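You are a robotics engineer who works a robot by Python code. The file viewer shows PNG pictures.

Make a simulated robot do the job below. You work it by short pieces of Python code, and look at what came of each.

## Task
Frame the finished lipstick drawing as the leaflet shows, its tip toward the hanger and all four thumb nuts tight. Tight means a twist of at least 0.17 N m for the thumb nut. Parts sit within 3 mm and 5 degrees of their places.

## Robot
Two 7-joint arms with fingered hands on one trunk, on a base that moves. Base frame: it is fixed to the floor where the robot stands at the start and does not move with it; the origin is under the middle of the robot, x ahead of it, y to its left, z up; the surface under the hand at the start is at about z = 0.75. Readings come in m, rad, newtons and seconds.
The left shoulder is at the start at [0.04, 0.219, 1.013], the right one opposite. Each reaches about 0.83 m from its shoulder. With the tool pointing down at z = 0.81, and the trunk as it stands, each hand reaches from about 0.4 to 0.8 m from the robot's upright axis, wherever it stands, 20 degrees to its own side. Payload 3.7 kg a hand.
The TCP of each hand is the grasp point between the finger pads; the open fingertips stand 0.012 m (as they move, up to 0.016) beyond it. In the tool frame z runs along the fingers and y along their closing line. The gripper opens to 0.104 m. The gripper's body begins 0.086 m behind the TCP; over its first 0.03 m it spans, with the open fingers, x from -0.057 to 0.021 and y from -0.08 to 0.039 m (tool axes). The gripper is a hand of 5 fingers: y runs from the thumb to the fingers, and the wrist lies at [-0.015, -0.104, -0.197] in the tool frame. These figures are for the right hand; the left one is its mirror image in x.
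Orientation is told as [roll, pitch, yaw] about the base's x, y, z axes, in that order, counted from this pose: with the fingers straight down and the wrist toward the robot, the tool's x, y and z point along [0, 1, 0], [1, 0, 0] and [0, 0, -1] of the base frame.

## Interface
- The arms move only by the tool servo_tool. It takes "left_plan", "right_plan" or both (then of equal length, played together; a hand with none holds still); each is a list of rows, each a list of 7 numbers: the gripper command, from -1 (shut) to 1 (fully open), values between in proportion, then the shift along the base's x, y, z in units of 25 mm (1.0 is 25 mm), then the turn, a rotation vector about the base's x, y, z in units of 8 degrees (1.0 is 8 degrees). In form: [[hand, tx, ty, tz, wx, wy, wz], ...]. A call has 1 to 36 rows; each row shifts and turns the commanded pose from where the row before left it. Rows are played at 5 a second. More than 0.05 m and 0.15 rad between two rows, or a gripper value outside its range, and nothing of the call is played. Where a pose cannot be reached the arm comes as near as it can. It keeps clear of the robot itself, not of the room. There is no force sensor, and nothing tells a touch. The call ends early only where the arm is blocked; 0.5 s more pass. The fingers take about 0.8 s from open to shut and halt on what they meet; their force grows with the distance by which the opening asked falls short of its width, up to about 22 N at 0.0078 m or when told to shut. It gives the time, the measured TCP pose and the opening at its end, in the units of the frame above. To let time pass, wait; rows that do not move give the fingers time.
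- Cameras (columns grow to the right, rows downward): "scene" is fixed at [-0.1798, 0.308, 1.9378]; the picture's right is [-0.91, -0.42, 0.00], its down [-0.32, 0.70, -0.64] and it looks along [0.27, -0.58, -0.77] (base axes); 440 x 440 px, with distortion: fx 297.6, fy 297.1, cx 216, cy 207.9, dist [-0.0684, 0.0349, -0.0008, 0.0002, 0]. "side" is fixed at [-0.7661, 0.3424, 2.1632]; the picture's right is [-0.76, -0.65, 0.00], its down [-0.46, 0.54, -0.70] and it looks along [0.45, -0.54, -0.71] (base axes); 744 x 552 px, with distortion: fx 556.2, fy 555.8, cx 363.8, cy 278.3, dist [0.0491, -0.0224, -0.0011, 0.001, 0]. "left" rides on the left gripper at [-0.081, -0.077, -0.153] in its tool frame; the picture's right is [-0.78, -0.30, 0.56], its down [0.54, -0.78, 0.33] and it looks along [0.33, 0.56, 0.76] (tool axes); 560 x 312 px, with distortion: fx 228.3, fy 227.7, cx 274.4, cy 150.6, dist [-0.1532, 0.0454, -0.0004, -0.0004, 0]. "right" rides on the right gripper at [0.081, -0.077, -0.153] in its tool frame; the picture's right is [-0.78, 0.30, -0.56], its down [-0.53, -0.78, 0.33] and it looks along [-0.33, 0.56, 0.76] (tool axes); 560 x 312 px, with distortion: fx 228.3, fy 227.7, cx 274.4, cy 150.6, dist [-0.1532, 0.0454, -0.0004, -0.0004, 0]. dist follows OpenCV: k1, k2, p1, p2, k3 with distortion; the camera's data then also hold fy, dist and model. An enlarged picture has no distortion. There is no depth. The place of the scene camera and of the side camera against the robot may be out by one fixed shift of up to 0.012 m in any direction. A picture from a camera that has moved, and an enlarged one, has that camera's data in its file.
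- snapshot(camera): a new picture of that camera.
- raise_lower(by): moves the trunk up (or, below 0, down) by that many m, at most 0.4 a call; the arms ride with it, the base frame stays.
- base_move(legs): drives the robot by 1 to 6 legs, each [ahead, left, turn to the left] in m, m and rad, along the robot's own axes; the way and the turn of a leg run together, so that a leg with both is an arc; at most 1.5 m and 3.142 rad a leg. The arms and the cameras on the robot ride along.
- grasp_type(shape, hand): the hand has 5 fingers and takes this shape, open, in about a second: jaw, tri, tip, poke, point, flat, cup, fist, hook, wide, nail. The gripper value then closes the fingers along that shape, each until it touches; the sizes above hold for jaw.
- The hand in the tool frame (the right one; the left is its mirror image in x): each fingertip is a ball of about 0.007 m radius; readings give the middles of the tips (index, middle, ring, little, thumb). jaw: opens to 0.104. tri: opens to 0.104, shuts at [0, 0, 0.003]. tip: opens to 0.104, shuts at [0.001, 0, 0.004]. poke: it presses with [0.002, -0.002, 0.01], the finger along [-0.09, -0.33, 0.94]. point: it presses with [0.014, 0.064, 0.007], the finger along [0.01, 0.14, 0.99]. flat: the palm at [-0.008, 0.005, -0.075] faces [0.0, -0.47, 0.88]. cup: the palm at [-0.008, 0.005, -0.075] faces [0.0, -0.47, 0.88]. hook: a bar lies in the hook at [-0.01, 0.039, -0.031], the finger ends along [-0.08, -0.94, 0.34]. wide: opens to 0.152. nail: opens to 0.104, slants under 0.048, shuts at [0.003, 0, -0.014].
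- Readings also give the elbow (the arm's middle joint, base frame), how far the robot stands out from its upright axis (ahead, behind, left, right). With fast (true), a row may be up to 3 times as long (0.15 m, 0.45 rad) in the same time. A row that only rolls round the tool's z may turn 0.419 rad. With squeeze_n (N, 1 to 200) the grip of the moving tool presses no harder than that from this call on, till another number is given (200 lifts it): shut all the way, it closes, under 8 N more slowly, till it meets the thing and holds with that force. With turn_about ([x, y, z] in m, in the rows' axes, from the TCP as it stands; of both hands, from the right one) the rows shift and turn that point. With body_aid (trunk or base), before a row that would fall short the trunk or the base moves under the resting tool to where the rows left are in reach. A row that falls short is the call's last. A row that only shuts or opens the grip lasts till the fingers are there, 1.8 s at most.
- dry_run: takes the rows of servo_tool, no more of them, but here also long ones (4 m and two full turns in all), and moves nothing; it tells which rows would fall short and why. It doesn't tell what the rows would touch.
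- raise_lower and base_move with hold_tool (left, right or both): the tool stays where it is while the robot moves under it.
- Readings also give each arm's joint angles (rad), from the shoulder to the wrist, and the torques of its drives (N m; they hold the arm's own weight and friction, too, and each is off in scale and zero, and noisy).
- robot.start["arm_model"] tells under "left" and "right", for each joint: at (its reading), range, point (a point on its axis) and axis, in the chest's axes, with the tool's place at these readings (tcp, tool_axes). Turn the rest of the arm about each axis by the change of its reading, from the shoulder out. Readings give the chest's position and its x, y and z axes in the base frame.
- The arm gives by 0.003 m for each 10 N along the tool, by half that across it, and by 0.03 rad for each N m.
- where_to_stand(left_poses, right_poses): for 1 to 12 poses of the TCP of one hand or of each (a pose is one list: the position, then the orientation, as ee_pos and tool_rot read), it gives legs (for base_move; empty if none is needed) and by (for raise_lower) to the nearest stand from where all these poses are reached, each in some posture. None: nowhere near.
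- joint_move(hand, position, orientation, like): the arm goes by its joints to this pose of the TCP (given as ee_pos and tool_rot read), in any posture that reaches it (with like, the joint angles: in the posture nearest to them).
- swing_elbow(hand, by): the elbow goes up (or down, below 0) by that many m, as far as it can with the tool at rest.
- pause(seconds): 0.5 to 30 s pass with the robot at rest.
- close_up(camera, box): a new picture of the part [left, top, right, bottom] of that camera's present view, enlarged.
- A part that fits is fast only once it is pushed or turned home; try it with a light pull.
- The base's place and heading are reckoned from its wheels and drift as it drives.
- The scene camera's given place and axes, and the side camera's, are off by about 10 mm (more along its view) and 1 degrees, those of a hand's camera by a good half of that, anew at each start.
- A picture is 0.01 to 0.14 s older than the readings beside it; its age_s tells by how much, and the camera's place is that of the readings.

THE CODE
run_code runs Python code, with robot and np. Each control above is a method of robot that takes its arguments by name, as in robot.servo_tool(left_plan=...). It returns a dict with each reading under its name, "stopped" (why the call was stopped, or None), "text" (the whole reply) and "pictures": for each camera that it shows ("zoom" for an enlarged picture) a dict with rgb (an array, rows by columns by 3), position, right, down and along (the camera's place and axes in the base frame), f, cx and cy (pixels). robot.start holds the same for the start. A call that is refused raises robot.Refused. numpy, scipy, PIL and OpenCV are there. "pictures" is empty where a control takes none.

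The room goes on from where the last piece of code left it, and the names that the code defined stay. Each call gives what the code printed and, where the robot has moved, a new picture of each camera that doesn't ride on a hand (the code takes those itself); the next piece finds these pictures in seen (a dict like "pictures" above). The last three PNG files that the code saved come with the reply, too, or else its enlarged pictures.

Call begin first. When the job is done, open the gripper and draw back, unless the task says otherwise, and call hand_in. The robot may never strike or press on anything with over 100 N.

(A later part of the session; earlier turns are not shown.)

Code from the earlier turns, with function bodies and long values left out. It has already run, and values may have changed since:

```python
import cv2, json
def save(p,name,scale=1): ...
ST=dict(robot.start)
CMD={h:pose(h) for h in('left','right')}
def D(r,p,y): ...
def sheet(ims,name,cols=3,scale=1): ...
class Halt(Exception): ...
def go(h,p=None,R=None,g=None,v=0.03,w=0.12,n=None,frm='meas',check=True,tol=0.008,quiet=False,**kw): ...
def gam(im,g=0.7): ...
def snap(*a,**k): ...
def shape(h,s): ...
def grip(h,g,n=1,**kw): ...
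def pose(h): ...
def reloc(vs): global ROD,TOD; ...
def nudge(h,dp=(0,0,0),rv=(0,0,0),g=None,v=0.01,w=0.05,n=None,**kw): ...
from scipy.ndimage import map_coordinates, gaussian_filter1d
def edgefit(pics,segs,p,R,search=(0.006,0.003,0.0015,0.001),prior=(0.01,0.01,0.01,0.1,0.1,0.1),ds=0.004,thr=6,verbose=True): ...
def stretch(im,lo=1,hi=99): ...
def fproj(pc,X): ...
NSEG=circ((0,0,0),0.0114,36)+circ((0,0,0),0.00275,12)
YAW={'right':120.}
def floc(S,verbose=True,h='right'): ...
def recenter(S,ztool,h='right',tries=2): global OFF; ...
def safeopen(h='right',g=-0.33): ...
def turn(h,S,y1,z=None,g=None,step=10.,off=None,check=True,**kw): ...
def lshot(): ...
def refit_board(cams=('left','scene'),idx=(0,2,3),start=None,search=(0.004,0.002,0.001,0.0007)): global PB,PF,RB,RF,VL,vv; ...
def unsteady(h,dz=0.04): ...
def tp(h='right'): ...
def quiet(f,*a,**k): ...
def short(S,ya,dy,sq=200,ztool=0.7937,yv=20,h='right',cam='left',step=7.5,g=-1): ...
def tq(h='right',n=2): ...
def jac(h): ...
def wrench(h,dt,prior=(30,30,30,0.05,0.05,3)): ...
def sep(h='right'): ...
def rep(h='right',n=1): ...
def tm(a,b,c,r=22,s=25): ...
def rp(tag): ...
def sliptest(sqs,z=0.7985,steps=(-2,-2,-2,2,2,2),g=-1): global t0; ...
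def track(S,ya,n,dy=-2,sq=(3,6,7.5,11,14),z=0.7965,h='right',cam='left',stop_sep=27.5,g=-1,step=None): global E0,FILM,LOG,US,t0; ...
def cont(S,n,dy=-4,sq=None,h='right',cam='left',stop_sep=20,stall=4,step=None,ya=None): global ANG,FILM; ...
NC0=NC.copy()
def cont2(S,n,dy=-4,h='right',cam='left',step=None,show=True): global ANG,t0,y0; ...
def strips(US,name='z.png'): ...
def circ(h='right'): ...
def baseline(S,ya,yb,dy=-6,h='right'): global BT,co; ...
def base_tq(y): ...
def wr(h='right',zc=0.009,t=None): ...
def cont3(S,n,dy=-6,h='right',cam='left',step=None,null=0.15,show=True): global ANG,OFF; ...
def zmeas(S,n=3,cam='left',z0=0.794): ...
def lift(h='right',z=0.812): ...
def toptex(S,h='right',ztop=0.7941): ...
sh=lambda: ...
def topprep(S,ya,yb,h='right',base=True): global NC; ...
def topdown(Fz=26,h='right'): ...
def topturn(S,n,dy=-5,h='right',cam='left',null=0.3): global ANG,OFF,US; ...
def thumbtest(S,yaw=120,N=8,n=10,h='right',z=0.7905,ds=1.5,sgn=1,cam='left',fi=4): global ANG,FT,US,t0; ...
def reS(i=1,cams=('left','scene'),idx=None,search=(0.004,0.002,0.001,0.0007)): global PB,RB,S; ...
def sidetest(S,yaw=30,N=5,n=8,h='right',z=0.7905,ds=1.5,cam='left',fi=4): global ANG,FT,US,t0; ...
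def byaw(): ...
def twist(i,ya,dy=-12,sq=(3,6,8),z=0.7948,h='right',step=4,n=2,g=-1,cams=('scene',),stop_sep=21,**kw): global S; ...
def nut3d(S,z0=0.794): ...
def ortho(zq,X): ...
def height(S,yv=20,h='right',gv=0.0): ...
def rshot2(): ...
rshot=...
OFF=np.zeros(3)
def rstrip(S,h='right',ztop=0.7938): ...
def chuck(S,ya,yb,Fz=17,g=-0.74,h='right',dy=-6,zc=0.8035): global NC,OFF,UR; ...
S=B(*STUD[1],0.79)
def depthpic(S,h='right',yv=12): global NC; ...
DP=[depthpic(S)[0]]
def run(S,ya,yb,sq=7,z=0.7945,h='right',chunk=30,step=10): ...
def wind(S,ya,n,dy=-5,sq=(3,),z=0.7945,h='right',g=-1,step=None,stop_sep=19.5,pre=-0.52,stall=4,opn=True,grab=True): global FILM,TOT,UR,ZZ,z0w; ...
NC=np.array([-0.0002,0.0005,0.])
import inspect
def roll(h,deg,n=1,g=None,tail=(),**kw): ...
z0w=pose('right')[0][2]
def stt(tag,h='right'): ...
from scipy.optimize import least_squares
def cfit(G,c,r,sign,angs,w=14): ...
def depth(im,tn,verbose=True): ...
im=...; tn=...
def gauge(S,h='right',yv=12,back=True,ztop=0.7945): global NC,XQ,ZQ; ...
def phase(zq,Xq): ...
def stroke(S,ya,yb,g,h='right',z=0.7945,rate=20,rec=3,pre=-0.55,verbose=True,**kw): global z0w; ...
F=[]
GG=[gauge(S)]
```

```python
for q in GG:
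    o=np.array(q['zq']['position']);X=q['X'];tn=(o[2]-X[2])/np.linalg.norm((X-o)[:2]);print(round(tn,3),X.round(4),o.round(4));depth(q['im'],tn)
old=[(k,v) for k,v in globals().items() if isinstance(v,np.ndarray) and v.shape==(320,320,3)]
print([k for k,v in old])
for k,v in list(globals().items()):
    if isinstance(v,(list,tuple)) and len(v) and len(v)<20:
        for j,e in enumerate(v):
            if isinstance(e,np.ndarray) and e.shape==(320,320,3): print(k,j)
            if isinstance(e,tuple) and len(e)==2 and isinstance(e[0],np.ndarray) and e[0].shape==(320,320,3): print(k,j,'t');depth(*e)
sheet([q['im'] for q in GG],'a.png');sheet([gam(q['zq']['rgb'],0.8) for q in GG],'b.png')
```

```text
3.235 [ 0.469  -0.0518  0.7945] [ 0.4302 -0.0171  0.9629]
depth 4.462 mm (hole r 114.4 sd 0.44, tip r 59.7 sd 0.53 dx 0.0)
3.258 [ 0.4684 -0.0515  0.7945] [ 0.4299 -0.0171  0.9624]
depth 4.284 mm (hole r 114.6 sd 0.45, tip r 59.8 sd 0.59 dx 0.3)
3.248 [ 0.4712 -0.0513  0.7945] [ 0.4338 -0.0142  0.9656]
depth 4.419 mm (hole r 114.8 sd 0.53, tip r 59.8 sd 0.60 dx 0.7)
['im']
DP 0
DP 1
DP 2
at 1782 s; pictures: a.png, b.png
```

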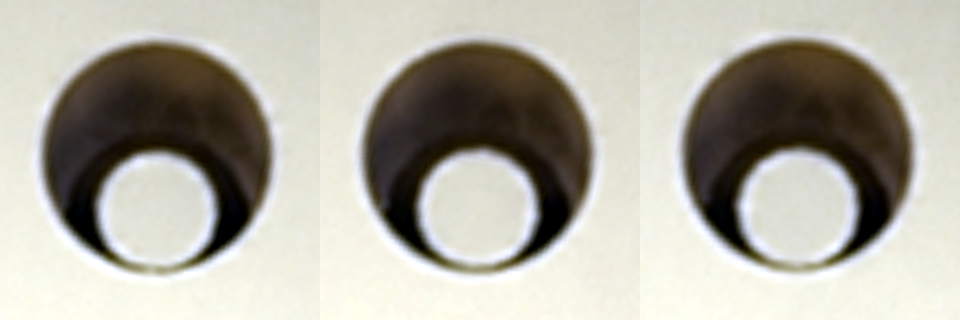

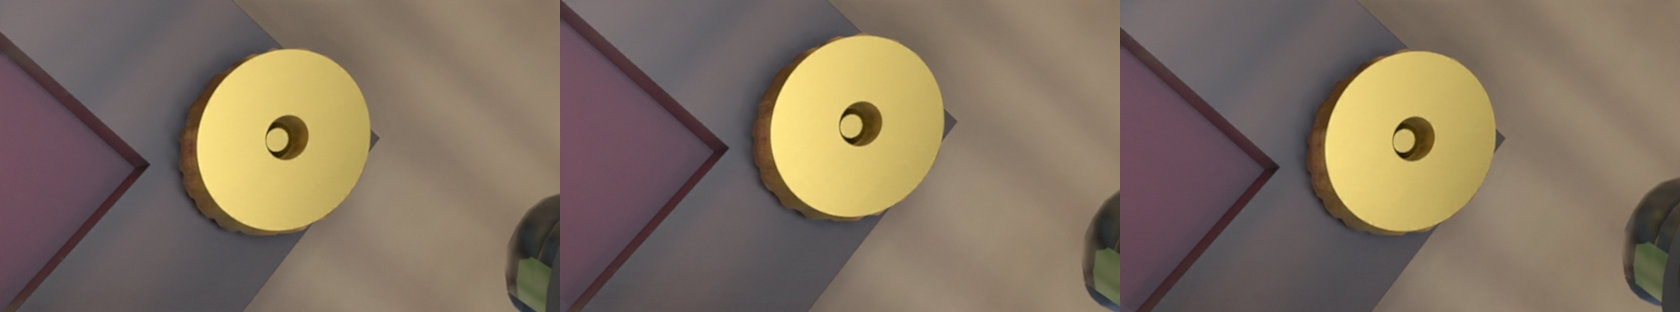

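```python
for e in DP: depth(e,3.22)
sheet(DP,'a.png')
def toptex(q):
    zq,Xq=q['zq'],q['X'];a,b=np.meshgrid(np.arange(-13,13,0.065),np.arange(-13,13,0.065));G=Xq+np.stack([a,-b,0*a],-1)/1000
    uv=fproj(zq,G).astype(np.float32);im=cv2.remap(np.asarray(zq['rgb']).astype(np.float32),uv[...,0],uv[...,1],cv2.INTER_CUBIC).mean(2)
    m=((np.hypot(a,b)<10.6)&(np.hypot(a,b)>3.6)).astype(np.float32);bl=lambda s:cv2.GaussianBlur(im*m,(0,0),s)/(cv2.GaussianBlur(m,(0,0),s)+1e-6)
    return (bl(2.5)-bl(18))*m
TX=[toptex(q) for q in GG]
sheet([np.clip(t*70+128,0,255)[...,None].repeat(3,2) for t in TX],'b.png')
```

```text
depth 4.332 mm (hole r 115.2 sd 0.51, tip r 60.0 sd 0.52 dx 0.3)
depth 4.603 mm (hole r 114.9 sd 0.48, tip r 60.0 sd 0.51 dx 0.1)
depth 4.790 mm (hole r 115.1 sd 0.43, tip r 59.7 sd 0.61 dx 0.4)
at 1782 s; pictures: a.png, b.png
```

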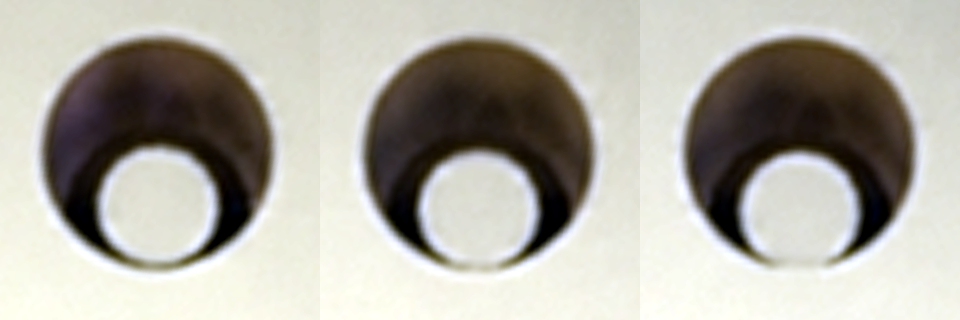

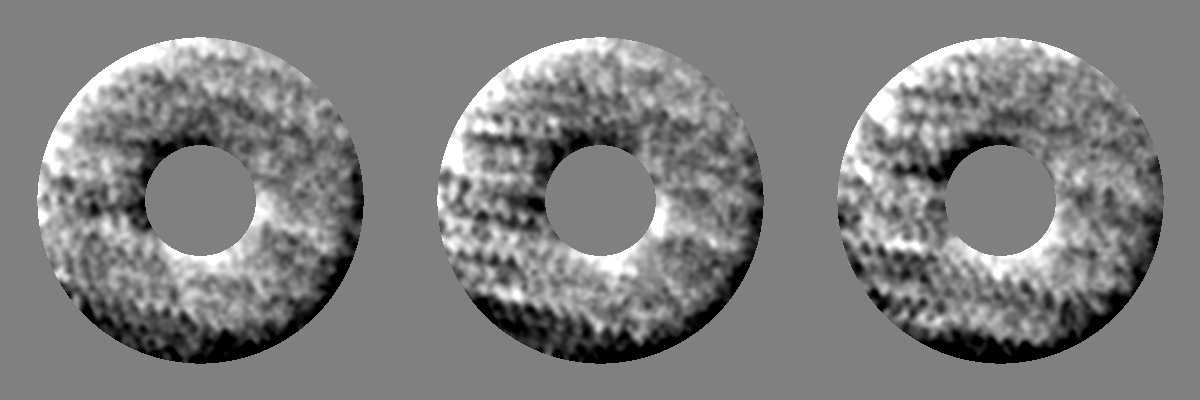

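```python
def stroke(S,ya,yb,gs,h='right',z=0.7945,rate=20,rec=2,verbose=True,pre=0,**kw):
    global z0w
    if abs(ya-YAW[h])>0.1: roll(h,ya-YAW[h],int(np.ceil(abs(ya-YAW[h])/20)))
    go(h,np.r_[S[:2],z]-OFF-CMD[h][1]@NC,CMD[h][1],frm='cmd',v=0.015,quiet=True);quiet(recenter,S,z,h,rec);z0w=pose(h)[0][2];s='';im=None
    if pre: nudge(h,(0,0,-pre/1000),v=0.005,quiet=True,tol=0.02)
    for g in gs:
        quiet(grip,h,g,n=2,squeeze_n=200);s+=' %.2f: %.1f/%.1f'%(g,sep(h),(pose(h)[0][2]-z0w)*1000)
        if pose(h)[0][2]-z0w>0.003: break
    if pose(h)[0][2]-z0w<0.003:
        roll(h,yb-ya,int(np.ceil(abs(yb-ya)/rate)),**kw);s+=' | end %.1f/%.1f'%(sep(h),(pose(h)[0][2]-z0w)*1000);im=rshot() if h=='right' else None
    if verbose: print(s)
    safeopen(h,-0.4) if pose(h)[0][2]-z0w>0.003 else quiet(safeopen,h,-0.4)
    if pre: nudge(h,(0,0,pre/1000),v=0.01,quiet=True,tol=0.02)
    return im
S[:2]=GG[-1]['X'][:2]*0.5+S[:2]*0.5
F=[]
for i in range(3):
    F.append(stroke(S,110,-10,(-0.5,-0.58,-0.66)));GG.append(gauge(S));S[:2]=GG[-1]['X'][:2]
sheet([f for f in F if f is not None],'a.png')
```

```text
-0.50: 40.2/0.2 -0.58: 36.0/0.2 -0.66: 19.6/7.8
  lifted first 6.7
right open 0.0287 [[0.009, 0.0215, 0.004], [-0.0092, 0.0233, 0.0043], [-0.0251, -0.0072, -0.0546], [-0.0363, -0.0075, -0.0609], [-0.0002, -0.0242, 0.0028]]
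  depth 4.425 phase 5.0 (amp 0.030) nut-S [-0.4  0.6]
 -0.50: 42.8/0.1 -0.58: 33.1/-0.2 -0.66: 32.9/0.0 | end 34.3/2.1
  depth 4.379 phase 16.5 (amp 0.037) nut-S [0.1 0. ]
 -0.50: 41.1/0.2 -0.58: 37.8/0.0 -0.66: 24.3/8.1
  lifted first 7.6
right open 0.0285 [[0.0081, 0.0218, 0.0049], [-0.0073, 0.0238, 0.0036], [-0.0244, -0.0066, -0.0549], [-0.0358, -0.008, -0.061], [-0.0002, -0.0245, 0.0028]]
  depth 4.370 phase 3.5 (amp 0.037) nut-S [-0.1 -0.1]
at 1849 s; pictures: scene, side, a.png
```

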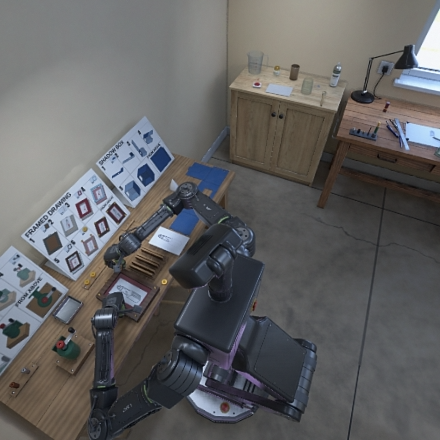

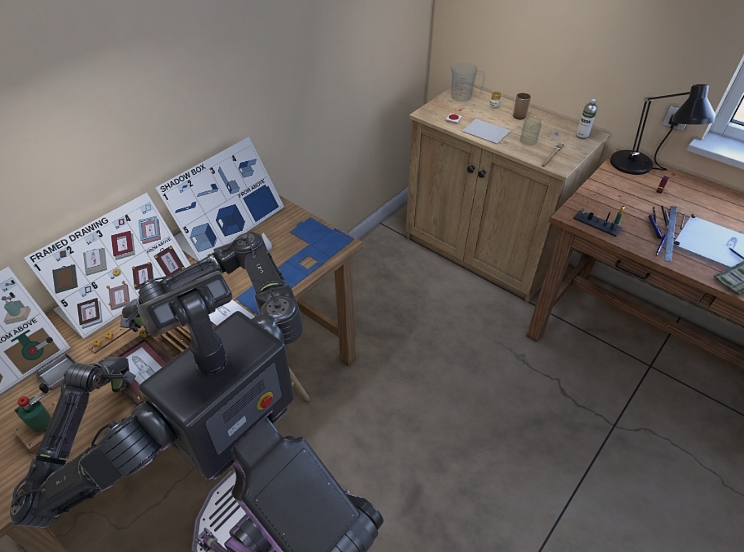

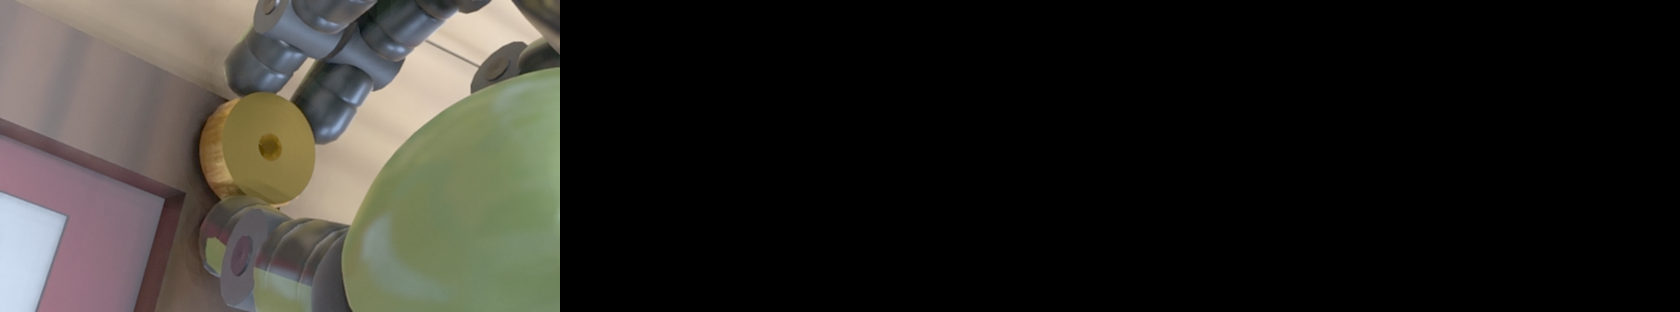

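```python
h='right'
nudge(h,(0,0,0.015),quiet=True,v=0.02);shape(h,'tip');grip(h,-0.42)
roll(h,132-YAW[h],7);NC=np.array([0.0005,0,0.])
go(h,np.r_[S[:2],0.800]-OFF-CMD[h][1]@NC,CMD[h][1],frm='cmd',v=0.015,quiet=True);recenter(S,0.797,h,3);t0=tq(h,2);z0w=pose(h)[0][2];F=[rshot()]
for i in range(3):
    nudge(h,(0,0,-0.002),v=0.004,quiet=True);w=wrench(h,tq(h,1)-t0)[0];P,T=floc(S,False,h)['tool'];print('z %.4f'%P[2],w[:3].round(1),((P+T@NC-S)[:2]*1000).round(1),tp(h))
    if w[2]>4: break
F+=[rshot(),lshot()];sheet(F,'a.png',cols=2,scale=1.4)
```

```text
right open 0.031 [[0.0009, 0.0222, 0.0042], [-0.0077, -0.0049, -0.0473], [-0.0255, -0.0067, -0.0552], [-0.0358, -0.0077, -0.0615], [0.0004, -0.0218, 0.0028]]
  recenter last err [-0.1  0.3 -0.5] off [-2.2  1.6  1.4]
z 0.7947 [0. 0. 0.] [-0.1 -0.3] [[0.9, 22.2, 4.2], [-7.7, -4.9, -47.3], [0.0, -23.0, 2.8]]
z 0.7928 [-0.2 -0.  -0.2] [ 0.3 -1.1] [[0.9, 22.2, 4.2], [-7.7, -4.9, -47.3], [0.0, -23.0, 2.8]]
z 0.7909 [-0.1 -0.1  0. ] [ 0.2 -1.1] [[0.9, 22.2, 4.2], [-7.7, -4.9, -47.3], [0.0, -23.0, 2.8]]
at 1884 s; pictures: scene, side, a.png
```

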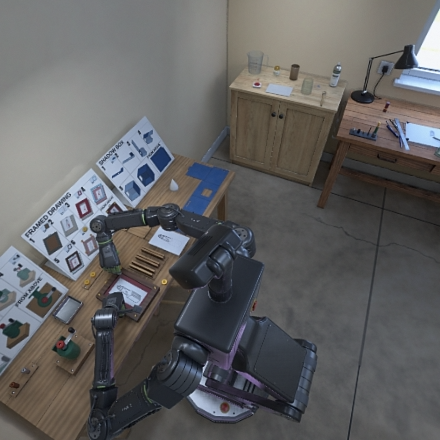

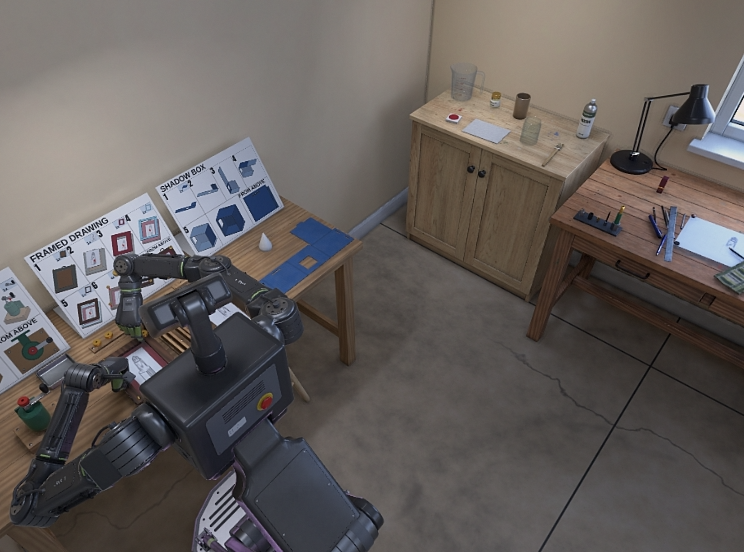

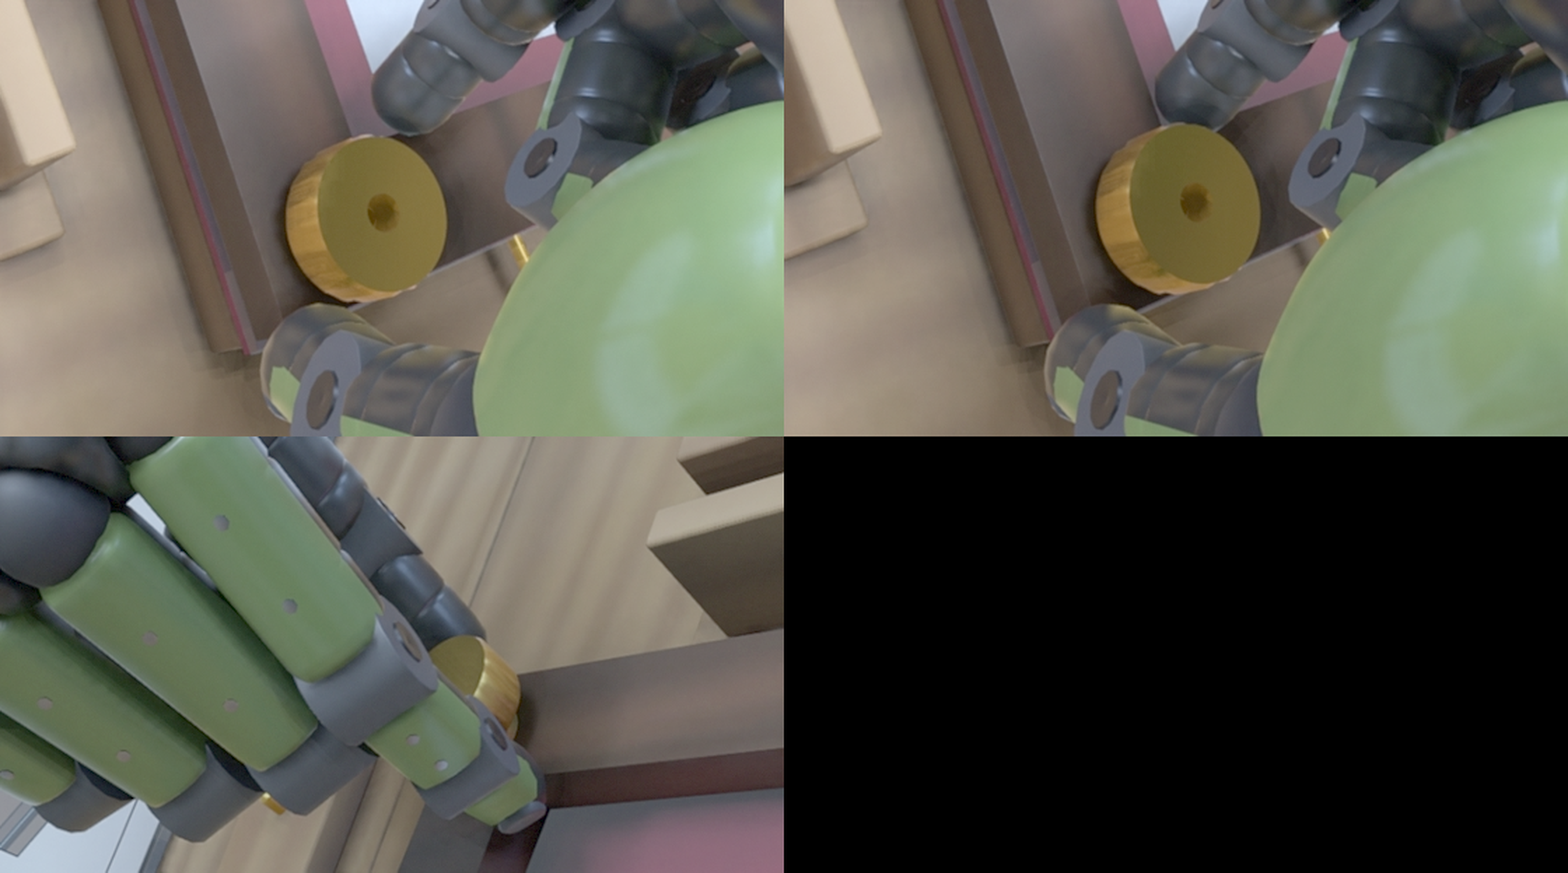

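```python
recenter(S,0.7910,h,2);z0w=pose(h)[0][2];t0=tq(h,1);F=[]
for g in (-0.52,-0.60,-0.67,-0.74,-1):
    quiet(grip,h,g,n=2,squeeze_n=200);w=wrench(h,tq(h,1)-t0)[0];stt(g);print('    F',w[:3].round(1),'T %.2f'%w[5]);F.append(rshot())
    if pose(h)[0][2]-z0w>0.003: break
F.append(lshot());sheet(F,'a.png')
```

```text
recenter last err [-0.2  1.1  0.1] off [-1.8 -0.5  1.2]
-0.52 open 25.7 sep 40.1 (array([15. , -1.2]), np.float64(25.1)) ez 1.1 [[0.2, 19.0, 4.4], [-9.9, -4.0, -47.9], [-0.3, -21.1, 2.9]]
    F [-1.2  0.4 -8.7] T 0.07
-0.6 open 20.9 sep 34.6 (array([14.6, -0.6]), np.float64(22.7)) ez -0.2 [[-0.1, 16.7, 3.9], [-7.9, -3.9, -49.7], [-0.2, -17.9, 3.0]]
    F [ 0.1 -0.8 -5. ] T 0.04
-0.67 open 18.3 sep 29.6 (array([ 9.9, -1.5]), np.float64(17.8)) ez 1.6 [[0.6, 13.7, 3.0], [-7.8, -4.0, -52.0], [-0.7, -15.9, 2.4]]
    F [-0.4 -1.4 -4.1] T 0.01
-0.74 open 18.0 sep 30.1 (array([ 8.7, -1.2]), np.float64(17.5)) ez 1.8 [[0.5, 14.2, 3.1], [-8.7, -2.2, -58.4], [-0.7, -15.9, 2.4]]
    F [-0.5 -1.7 -4.2] T 0.06
-1 open 14.4 sep 25.5 (array([ 5.3, -2.9]), np.float64(14.0)) ez 0.2 [[2.0, 10.7, 3.6], [-8.7, -2.2, -58.4], [-2.1, -14.8, 1.9]]
    F [ 1.4  0.1 -4.3] T 0.01
at 1900 s; pictures: scene, side, a.png
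```

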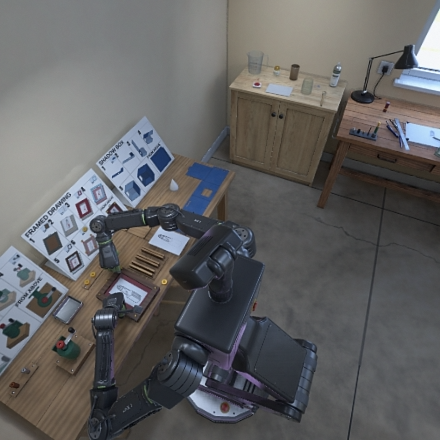

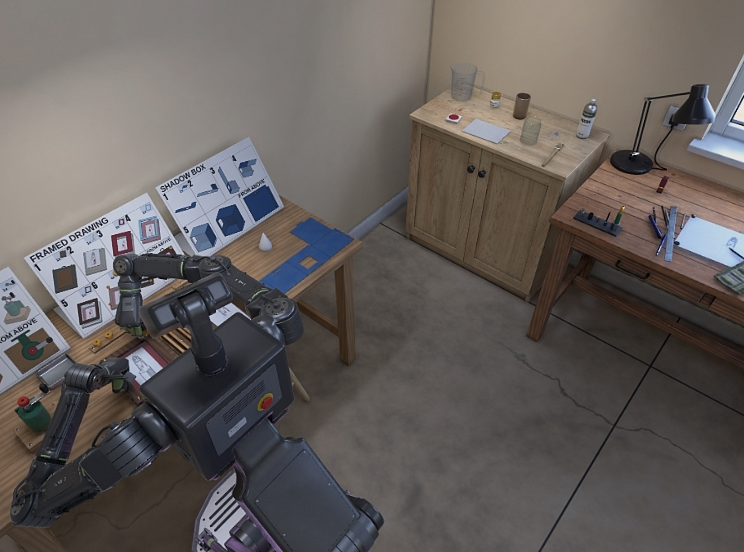

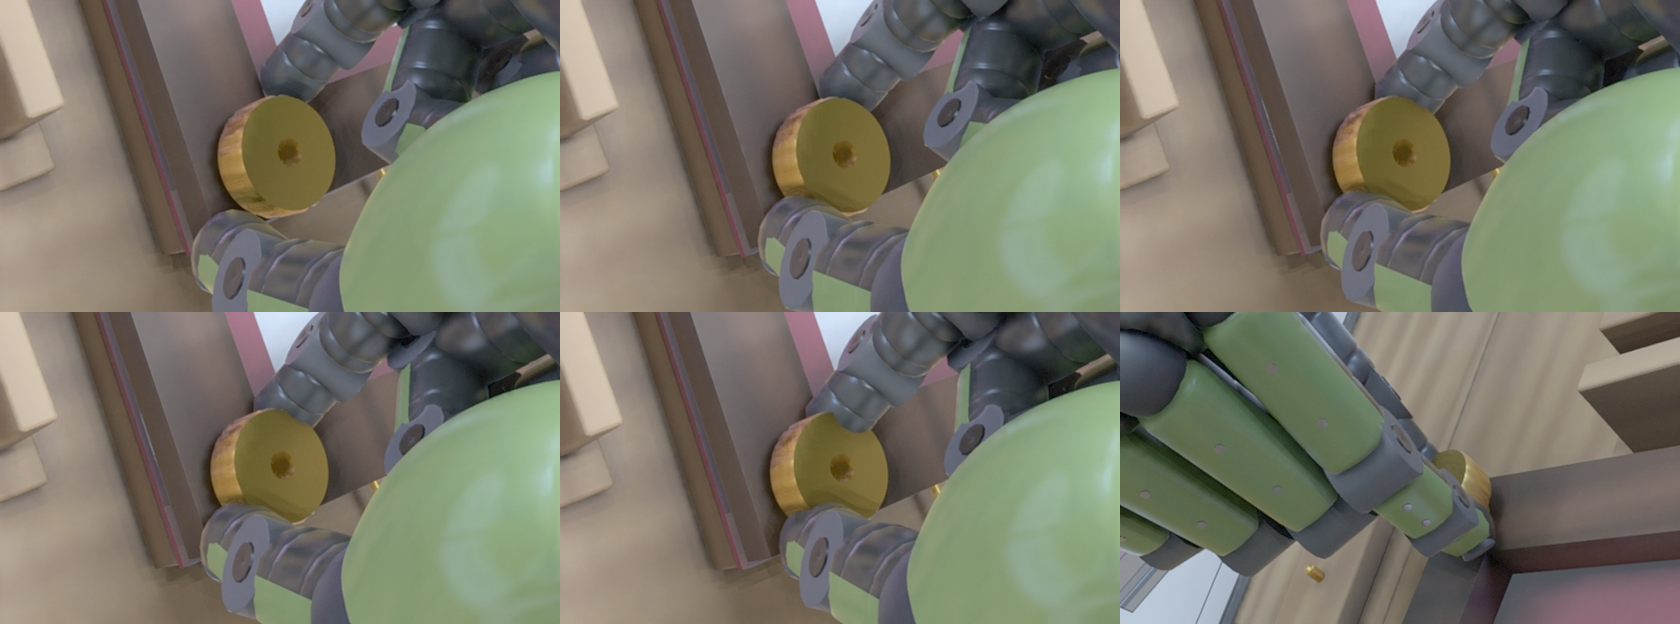

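```python
roll(h,-16,1);stt('end');F=[rshot(),lshot()]
safeopen(h,-0.42);nudge(h,(0,0,0.008),v=0.008,quiet=True,tol=0.02)
GG.append(gauge(S));reS(1,('left','scene'),(2,3),(0.002,0.001,0.0007));sheet(F+[gam(GG[-1]['zq']['rgb'],0.8)],'a.png')
```

```text
end open 13.3 sep 24.8 (array([ 4.7, -3.2]), np.float64(13.4)) ez 1.1 [[2.2, 10.0, 3.3], [-8.7, -2.2, -58.4], [-2.1, -14.8, 1.9]]
right open 0.037 [[-0.0003, 0.0269, 0.0041], [-0.0091, -0.0036, -0.048], [-0.0246, -0.0071, -0.0558], [-0.0363, -0.0083, -0.0613], [-0.001, -0.0225, 0.0024]]
  depth 4.448 phase 9.3 (amp 0.035) nut-S [-0.2 -0.2]
board [0.3778 0.0188] yaw -3.15 frame [0.3771 0.0192] -3.09 S [ 0.469  -0.0534  0.79  ]
at 1912 s; pictures: scene, side, a.png
```

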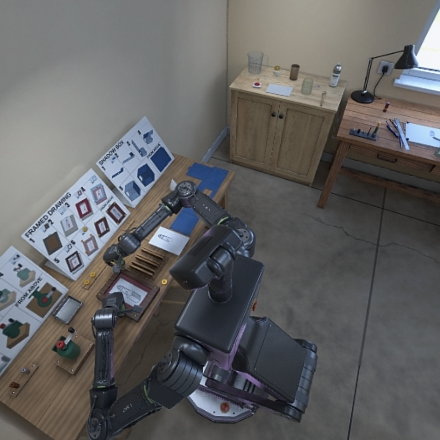

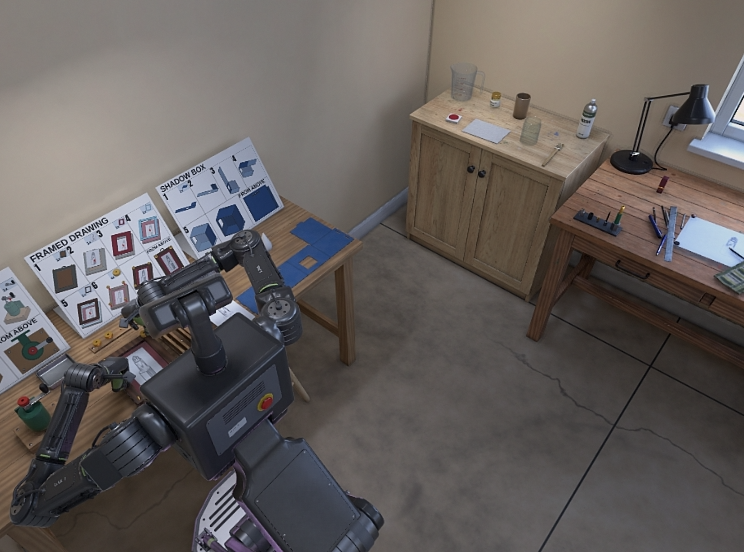

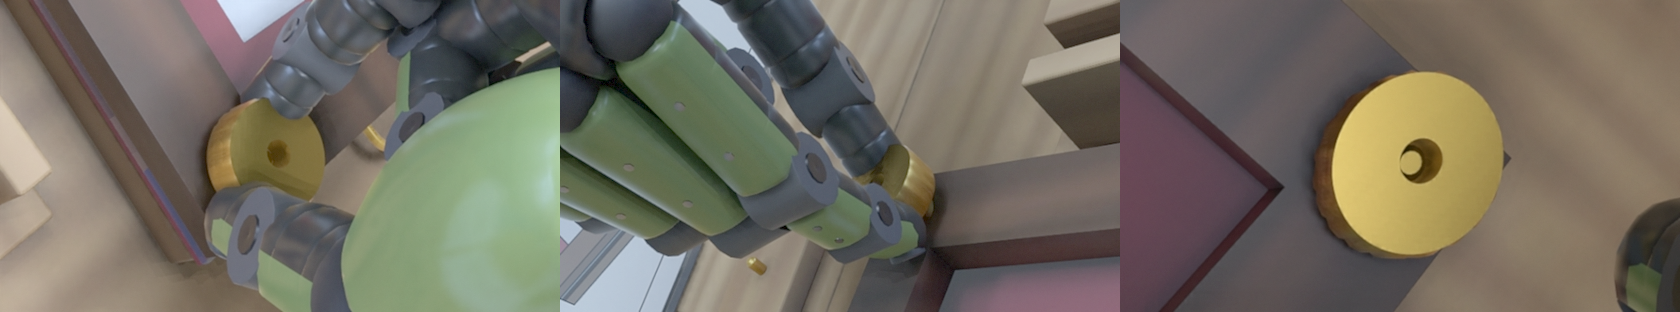

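```python
def chuck2(S,ya,yb,Fz,g=-0.80,h='right',rate=20,zc=0.8035,pics=False):
    global NC,z0w
    NC=np.array([-0.0002 if h=='right' else 0.0002,0.0014,0.])
    if CMD[h][0][2]+OFF[2]<0.811: nudge(h,(0,0,0.812-OFF[2]-CMD[h][0][2]),v=0.02,quiet=True)
    if abs(ya-YAW[h])>0.1: roll(h,ya-YAW[h],int(np.ceil(abs(ya-YAW[h])/20)),g=g,squeeze_n=200)
    quiet(grip,h,g,squeeze_n=200);go(h,np.r_[S[:2],0.809]-OFF-CMD[h][1]@NC,CMD[h][1],frm='cmd',v=0.015,quiet=True);quiet(recenter,S,0.809,h,3)
    nudge(h,(0,0,-0.001),v=0.003,quiet=True);z0=pose(h)[0][2]-0.808;t0=tq(h,1)
    nudge(h,(0,0,zc-0.808-Fz/1700),v=0.006,quiet=True,tol=0.03);w=wrench(h,tq(h,0)-t0)[0];s='  F %s z %.4f R %.1f'%(w[:3].round(1),pose(h)[0][2]-z0,circ(h)[1]);F=[rshot()] if pics else []
    try:
        quiet(turn,h,S,yb,step=rate,check=False,fast=True);s+=' | end z %.4f R %.1f'%(pose(h)[0][2]-z0,circ(h)[1])
        if pics: F.append(rshot())
    finally:
        print(s);nudge(h,(0,0,0.812-OFF[2]-CMD[h][0][2]),v=0.012,quiet=True,tol=0.03)
    return F
S[:2]=GG[-1]['X'][:2];nudge(h,(0,0,0.015),quiet=True,v=0.02);shape(h,'tri');grip(h,-0.4);F=[]
for Fz in (8,12,16):
    F+=chuck2(S,110,-10,Fz,pics=True);GG.append(gauge(S));S[:2]=GG[-1]['X'][:2]
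sheet(F,'a.png',cols=2)
```

```text
right open 0.0309 [[0.0092, 0.0221, 0.0043], [-0.0084, 0.0218, 0.0039], [-0.0252, -0.0069, -0.056], [-0.0363, -0.0086, -0.0615], [0.0005, -0.0216, 0.0032]]
  F [  2.7  -1.7 -13.1] z 0.8058 R 14.1 | end z 0.8048 R 14.8
  depth 4.357 phase 2.7 (amp 0.032) nut-S [-0.7 -0.5]
  F [  0.1   2.2 -14.9] z 0.8039 R 14.4 | end z 0.8047 R 15.6
  depth 4.350 phase 3.4 (amp 0.039) nut-S [ 0. -0.]
  F [  0.2  -0.  -16.2] z 0.8031 R 15.0 | end z 0.8025 R 15.0
  depth 4.363 phase 1.0 (amp 0.033) nut-S [0. 0.]
at 1982 s; pictures: scene, side, a.png
```

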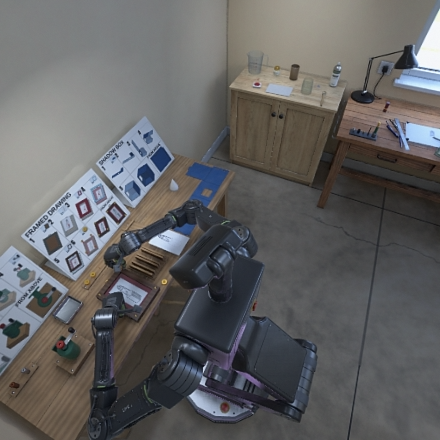

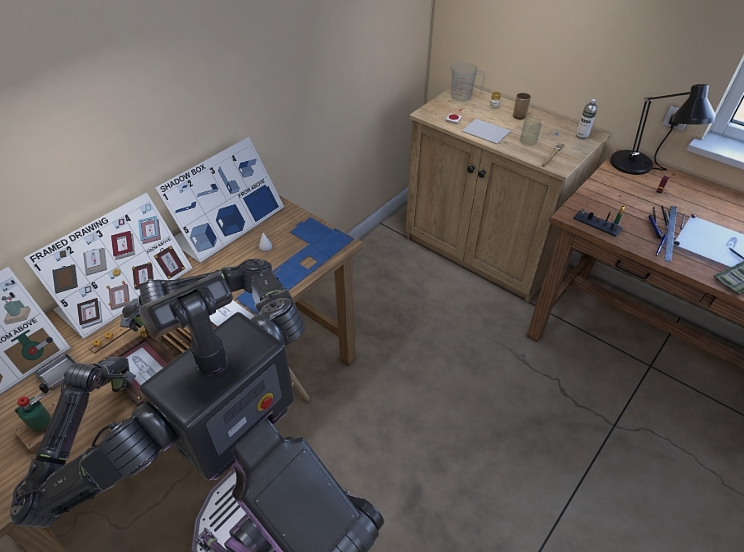

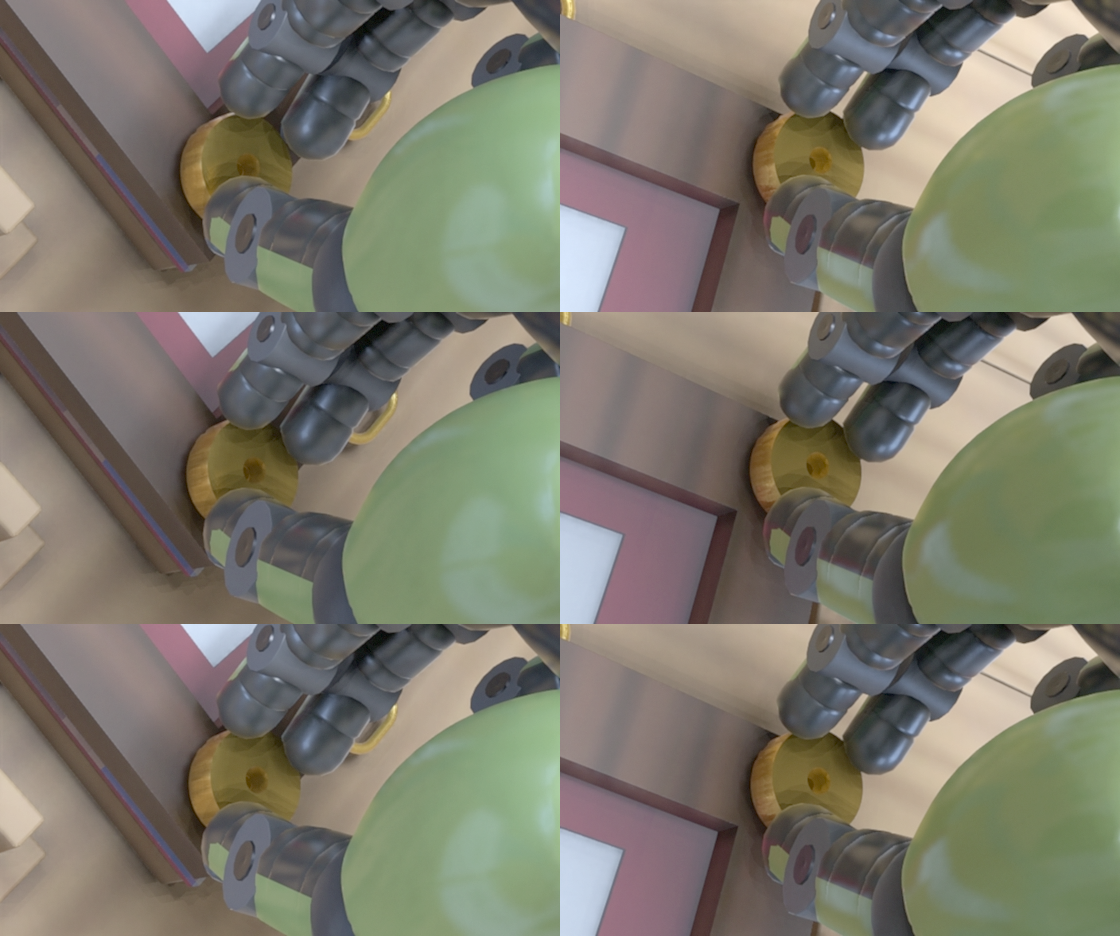

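```python
try:
    t=ST['time_s'];roll(h,100,2,fast=True);print('ok 50/row',ST['time_s']-t)
except Exception as e: print(e)
def theta(q):
    t=(q['d']-4.395)*450;return q['ph']+18*np.round((t-q['ph'])/18)
for Fz,g,rate in ((16,-0.80,25),(22,-0.80,25),(18,-0.77,25)):
    try: chuck2(S,115,-10,Fz,g=g,rate=rate)
    except Halt as e: print('HALT',str(e)[:200]);break
    GG.append(gauge(S));S[:2]=GG[-1]['X'][:2];print(Fz,g,rate,'theta',theta(GG[-1]))
sheet([q['st'] for q in GG[-4:]],'b.png',cols=1)
```

```text
row 1 steps farther than a row can; nothing moved
  F [  1.2   0.7 -16.5] z 0.8038 R 13.4 | end z 0.8012 R 15.7
  depth 4.316 phase 16.9 (amp 0.036) nut-S [-0.  -0.1]
16 -0.8 25 theta -37.10556819354877
  F [ -0.4  -0.1 -16.1] z 0.8022 R 15.6 | end z 0.8051 R 14.1
  depth 4.197 phase 11.8 (amp 0.033) nut-S [-0. -0.]
22 -0.8 25 theta -96.18056942314149
  F [  0.2   0.5 -17.3] z 0.8027 R 15.9 | end z 0.8022 R 15.9
  depth 4.224 phase 17.4 (amp 0.027) nut-S [ 0. -0.]
18 -0.77 25 theta -72.61562479376444
at 2059 s; pictures: scene, side, b.png
```

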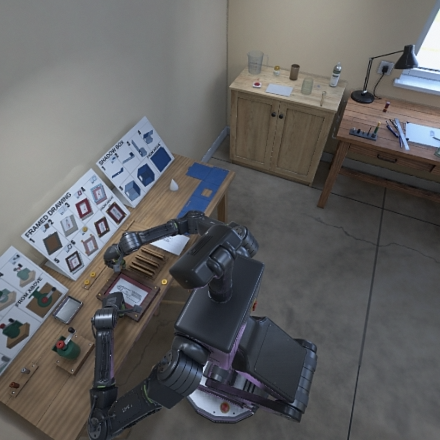

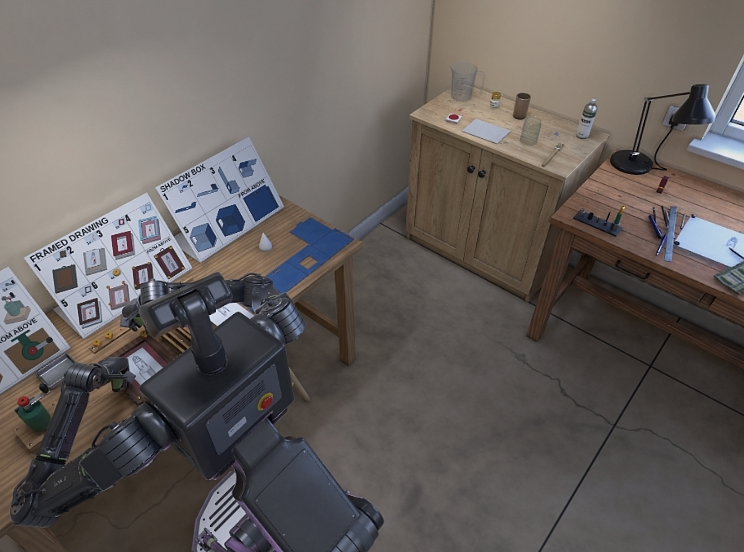

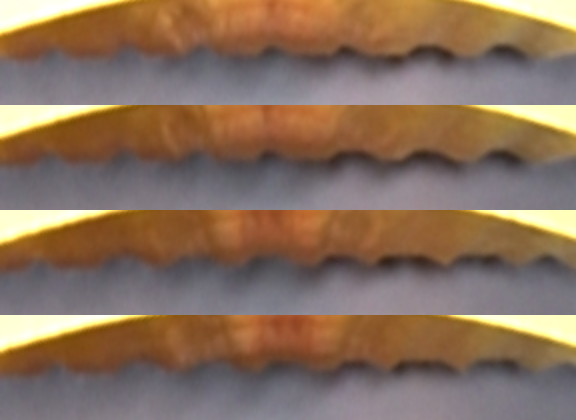

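```python
for Fz,g,rate in ((22,-0.80,25),)*4:
    try: chuck2(S,125,-25,Fz,g=g,rate=rate)
    except Halt as e: print('HALT',str(e)[:200]);break
    GG.append(gauge(S));S[:2]=GG[-1]['X'][:2];print(Fz,g,rate,'theta',theta(GG[-1]))
sheet([q['st'] for q in GG[-4:]],'b.png',cols=1);save({'rgb':lshot()},'a.png',2)
```

```text
F [ -1.    1.1 -20.1] z 0.8028 R 15.7 | end z 0.7941 R 17.4
  depth 4.110 phase 4.2 (amp 0.040) nut-S [0. 0.]
22 -0.8 25 theta -121.81120588352742
  F [  0.4  -0.1 -17.4] z 0.7997 R 16.1 | end z 0.7937 R 16.2
  depth 4.186 phase 5.2 (amp 0.033) nut-S [ 0.  -0.1]
22 -0.8 25 theta -102.78673989323863
  F [  3.9  -0.3 -28.4] z 0.8058 R 13.7 | end z 0.8050 R 12.2
  depth 4.168 phase 1.1 (amp 0.030) nut-S [ 0. -0.]
22 -0.8 25 theta -106.87157956719017
  F [  1.3   2.4 -25.3] z 0.8042 R 13.7 | end z 0.8038 R 11.7
  depth 4.180 phase 0.1 (amp 0.030) nut-S [-0.1  0. ]
22 -0.8 25 theta -89.916965693354
at 2142 s; pictures: scene, side, b.png, a.png
```

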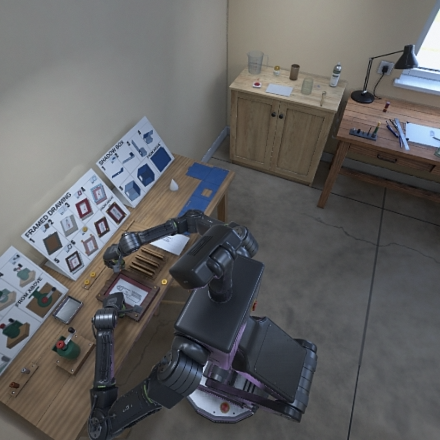

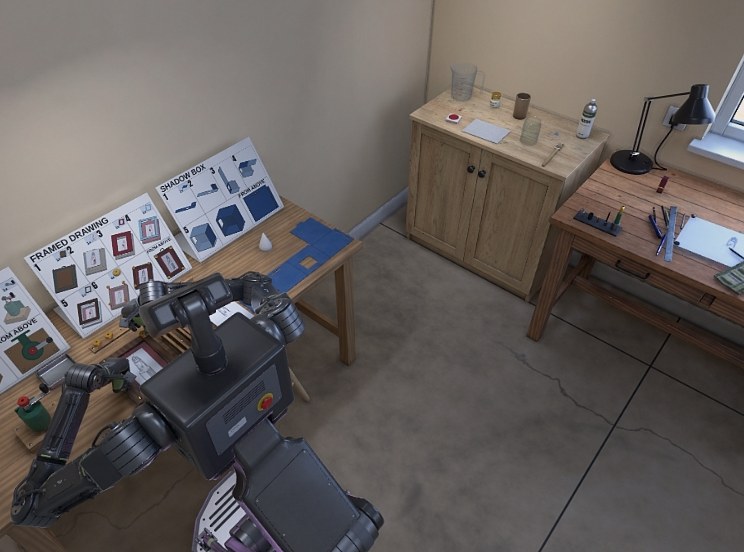

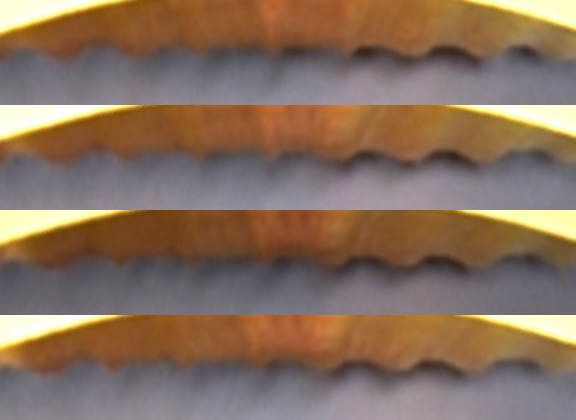

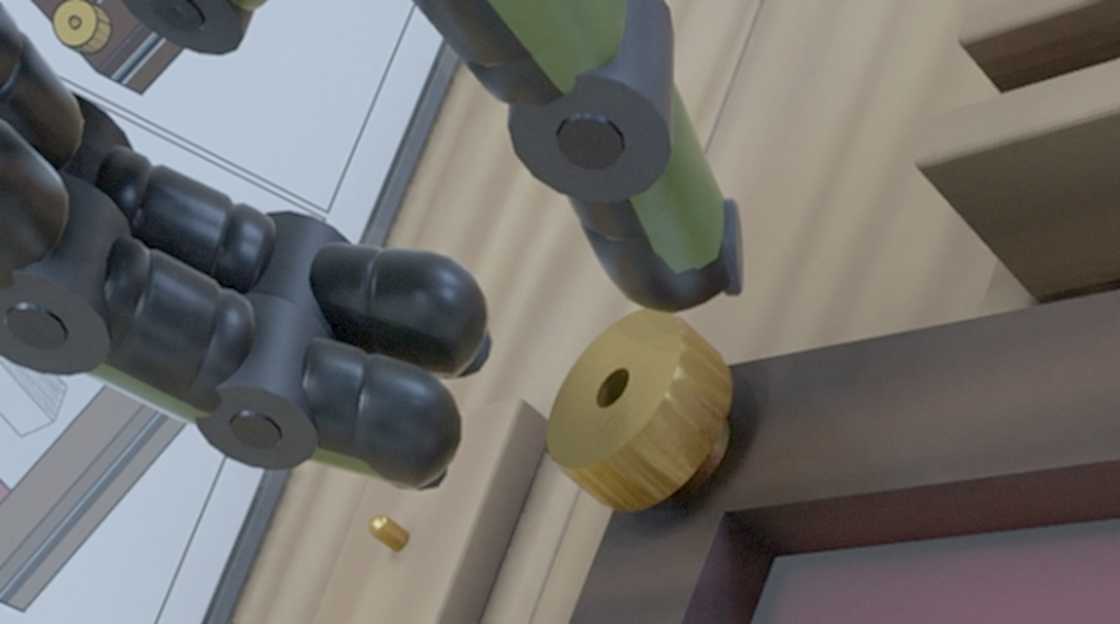

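```python
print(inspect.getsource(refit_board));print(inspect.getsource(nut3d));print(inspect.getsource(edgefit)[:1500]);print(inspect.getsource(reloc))
unsteady('left',0.06)
go('left',[0.32,0.21,0.87],D(0,0,-50),frm='cmd',v=0.05)
nudge('right',(0,0,0.03),v=0.03,quiet=True)
go('right',[0.47,0.01,0.85],D(0,0,12),frm='cmd',v=0.05);YAW['right']=12
sheet([snap('left'),snap('right')],'a.png',cols=2,scale=1.4)
```

```text
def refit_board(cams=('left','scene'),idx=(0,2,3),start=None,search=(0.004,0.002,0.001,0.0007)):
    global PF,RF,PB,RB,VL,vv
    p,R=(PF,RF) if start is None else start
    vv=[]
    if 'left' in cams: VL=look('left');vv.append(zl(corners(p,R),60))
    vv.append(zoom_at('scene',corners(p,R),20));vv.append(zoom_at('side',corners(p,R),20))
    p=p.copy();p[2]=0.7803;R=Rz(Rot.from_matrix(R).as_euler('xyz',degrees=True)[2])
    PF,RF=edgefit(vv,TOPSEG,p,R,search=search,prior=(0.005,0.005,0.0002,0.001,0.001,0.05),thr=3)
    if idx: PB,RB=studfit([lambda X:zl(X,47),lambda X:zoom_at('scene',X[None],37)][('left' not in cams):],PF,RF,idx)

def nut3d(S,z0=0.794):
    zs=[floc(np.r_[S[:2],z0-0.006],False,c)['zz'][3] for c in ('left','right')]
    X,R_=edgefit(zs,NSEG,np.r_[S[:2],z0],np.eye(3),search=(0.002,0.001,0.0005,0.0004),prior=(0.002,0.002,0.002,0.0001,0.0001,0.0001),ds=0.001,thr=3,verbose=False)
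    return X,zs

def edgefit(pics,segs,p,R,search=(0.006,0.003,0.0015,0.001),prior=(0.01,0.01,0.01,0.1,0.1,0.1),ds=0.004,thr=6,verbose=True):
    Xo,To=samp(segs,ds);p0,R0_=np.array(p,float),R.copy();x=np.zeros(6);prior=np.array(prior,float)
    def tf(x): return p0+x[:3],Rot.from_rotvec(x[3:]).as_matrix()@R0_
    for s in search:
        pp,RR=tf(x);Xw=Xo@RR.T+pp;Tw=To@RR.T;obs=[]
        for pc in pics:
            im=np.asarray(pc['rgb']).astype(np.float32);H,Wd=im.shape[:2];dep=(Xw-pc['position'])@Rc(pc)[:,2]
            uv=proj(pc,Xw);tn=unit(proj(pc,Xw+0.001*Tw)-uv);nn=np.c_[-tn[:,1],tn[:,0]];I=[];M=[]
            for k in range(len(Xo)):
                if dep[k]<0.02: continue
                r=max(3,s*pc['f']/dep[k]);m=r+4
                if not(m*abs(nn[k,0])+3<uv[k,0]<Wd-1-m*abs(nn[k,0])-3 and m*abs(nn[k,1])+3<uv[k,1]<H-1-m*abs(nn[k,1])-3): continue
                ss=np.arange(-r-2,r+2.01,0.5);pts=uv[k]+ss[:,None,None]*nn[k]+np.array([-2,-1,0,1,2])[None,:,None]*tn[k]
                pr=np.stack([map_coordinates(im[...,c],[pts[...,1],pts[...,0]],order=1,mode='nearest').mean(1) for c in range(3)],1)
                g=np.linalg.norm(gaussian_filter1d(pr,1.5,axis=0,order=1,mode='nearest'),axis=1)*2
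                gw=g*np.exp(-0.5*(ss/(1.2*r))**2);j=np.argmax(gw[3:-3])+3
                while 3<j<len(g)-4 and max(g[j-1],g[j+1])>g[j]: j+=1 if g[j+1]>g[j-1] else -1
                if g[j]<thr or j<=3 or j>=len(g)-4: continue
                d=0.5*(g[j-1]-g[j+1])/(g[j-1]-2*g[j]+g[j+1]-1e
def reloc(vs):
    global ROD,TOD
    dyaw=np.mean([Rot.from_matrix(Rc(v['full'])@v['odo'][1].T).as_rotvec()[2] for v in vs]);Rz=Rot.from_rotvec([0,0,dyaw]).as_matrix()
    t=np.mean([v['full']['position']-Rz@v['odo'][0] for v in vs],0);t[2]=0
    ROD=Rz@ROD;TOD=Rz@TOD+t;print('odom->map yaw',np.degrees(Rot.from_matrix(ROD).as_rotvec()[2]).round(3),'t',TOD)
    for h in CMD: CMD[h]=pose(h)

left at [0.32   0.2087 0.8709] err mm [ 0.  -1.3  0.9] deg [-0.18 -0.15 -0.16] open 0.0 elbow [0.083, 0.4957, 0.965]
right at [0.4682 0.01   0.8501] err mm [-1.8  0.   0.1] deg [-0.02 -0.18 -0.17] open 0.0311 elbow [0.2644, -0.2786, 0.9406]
at 2147 s; pictures: scene, side, a.png
```

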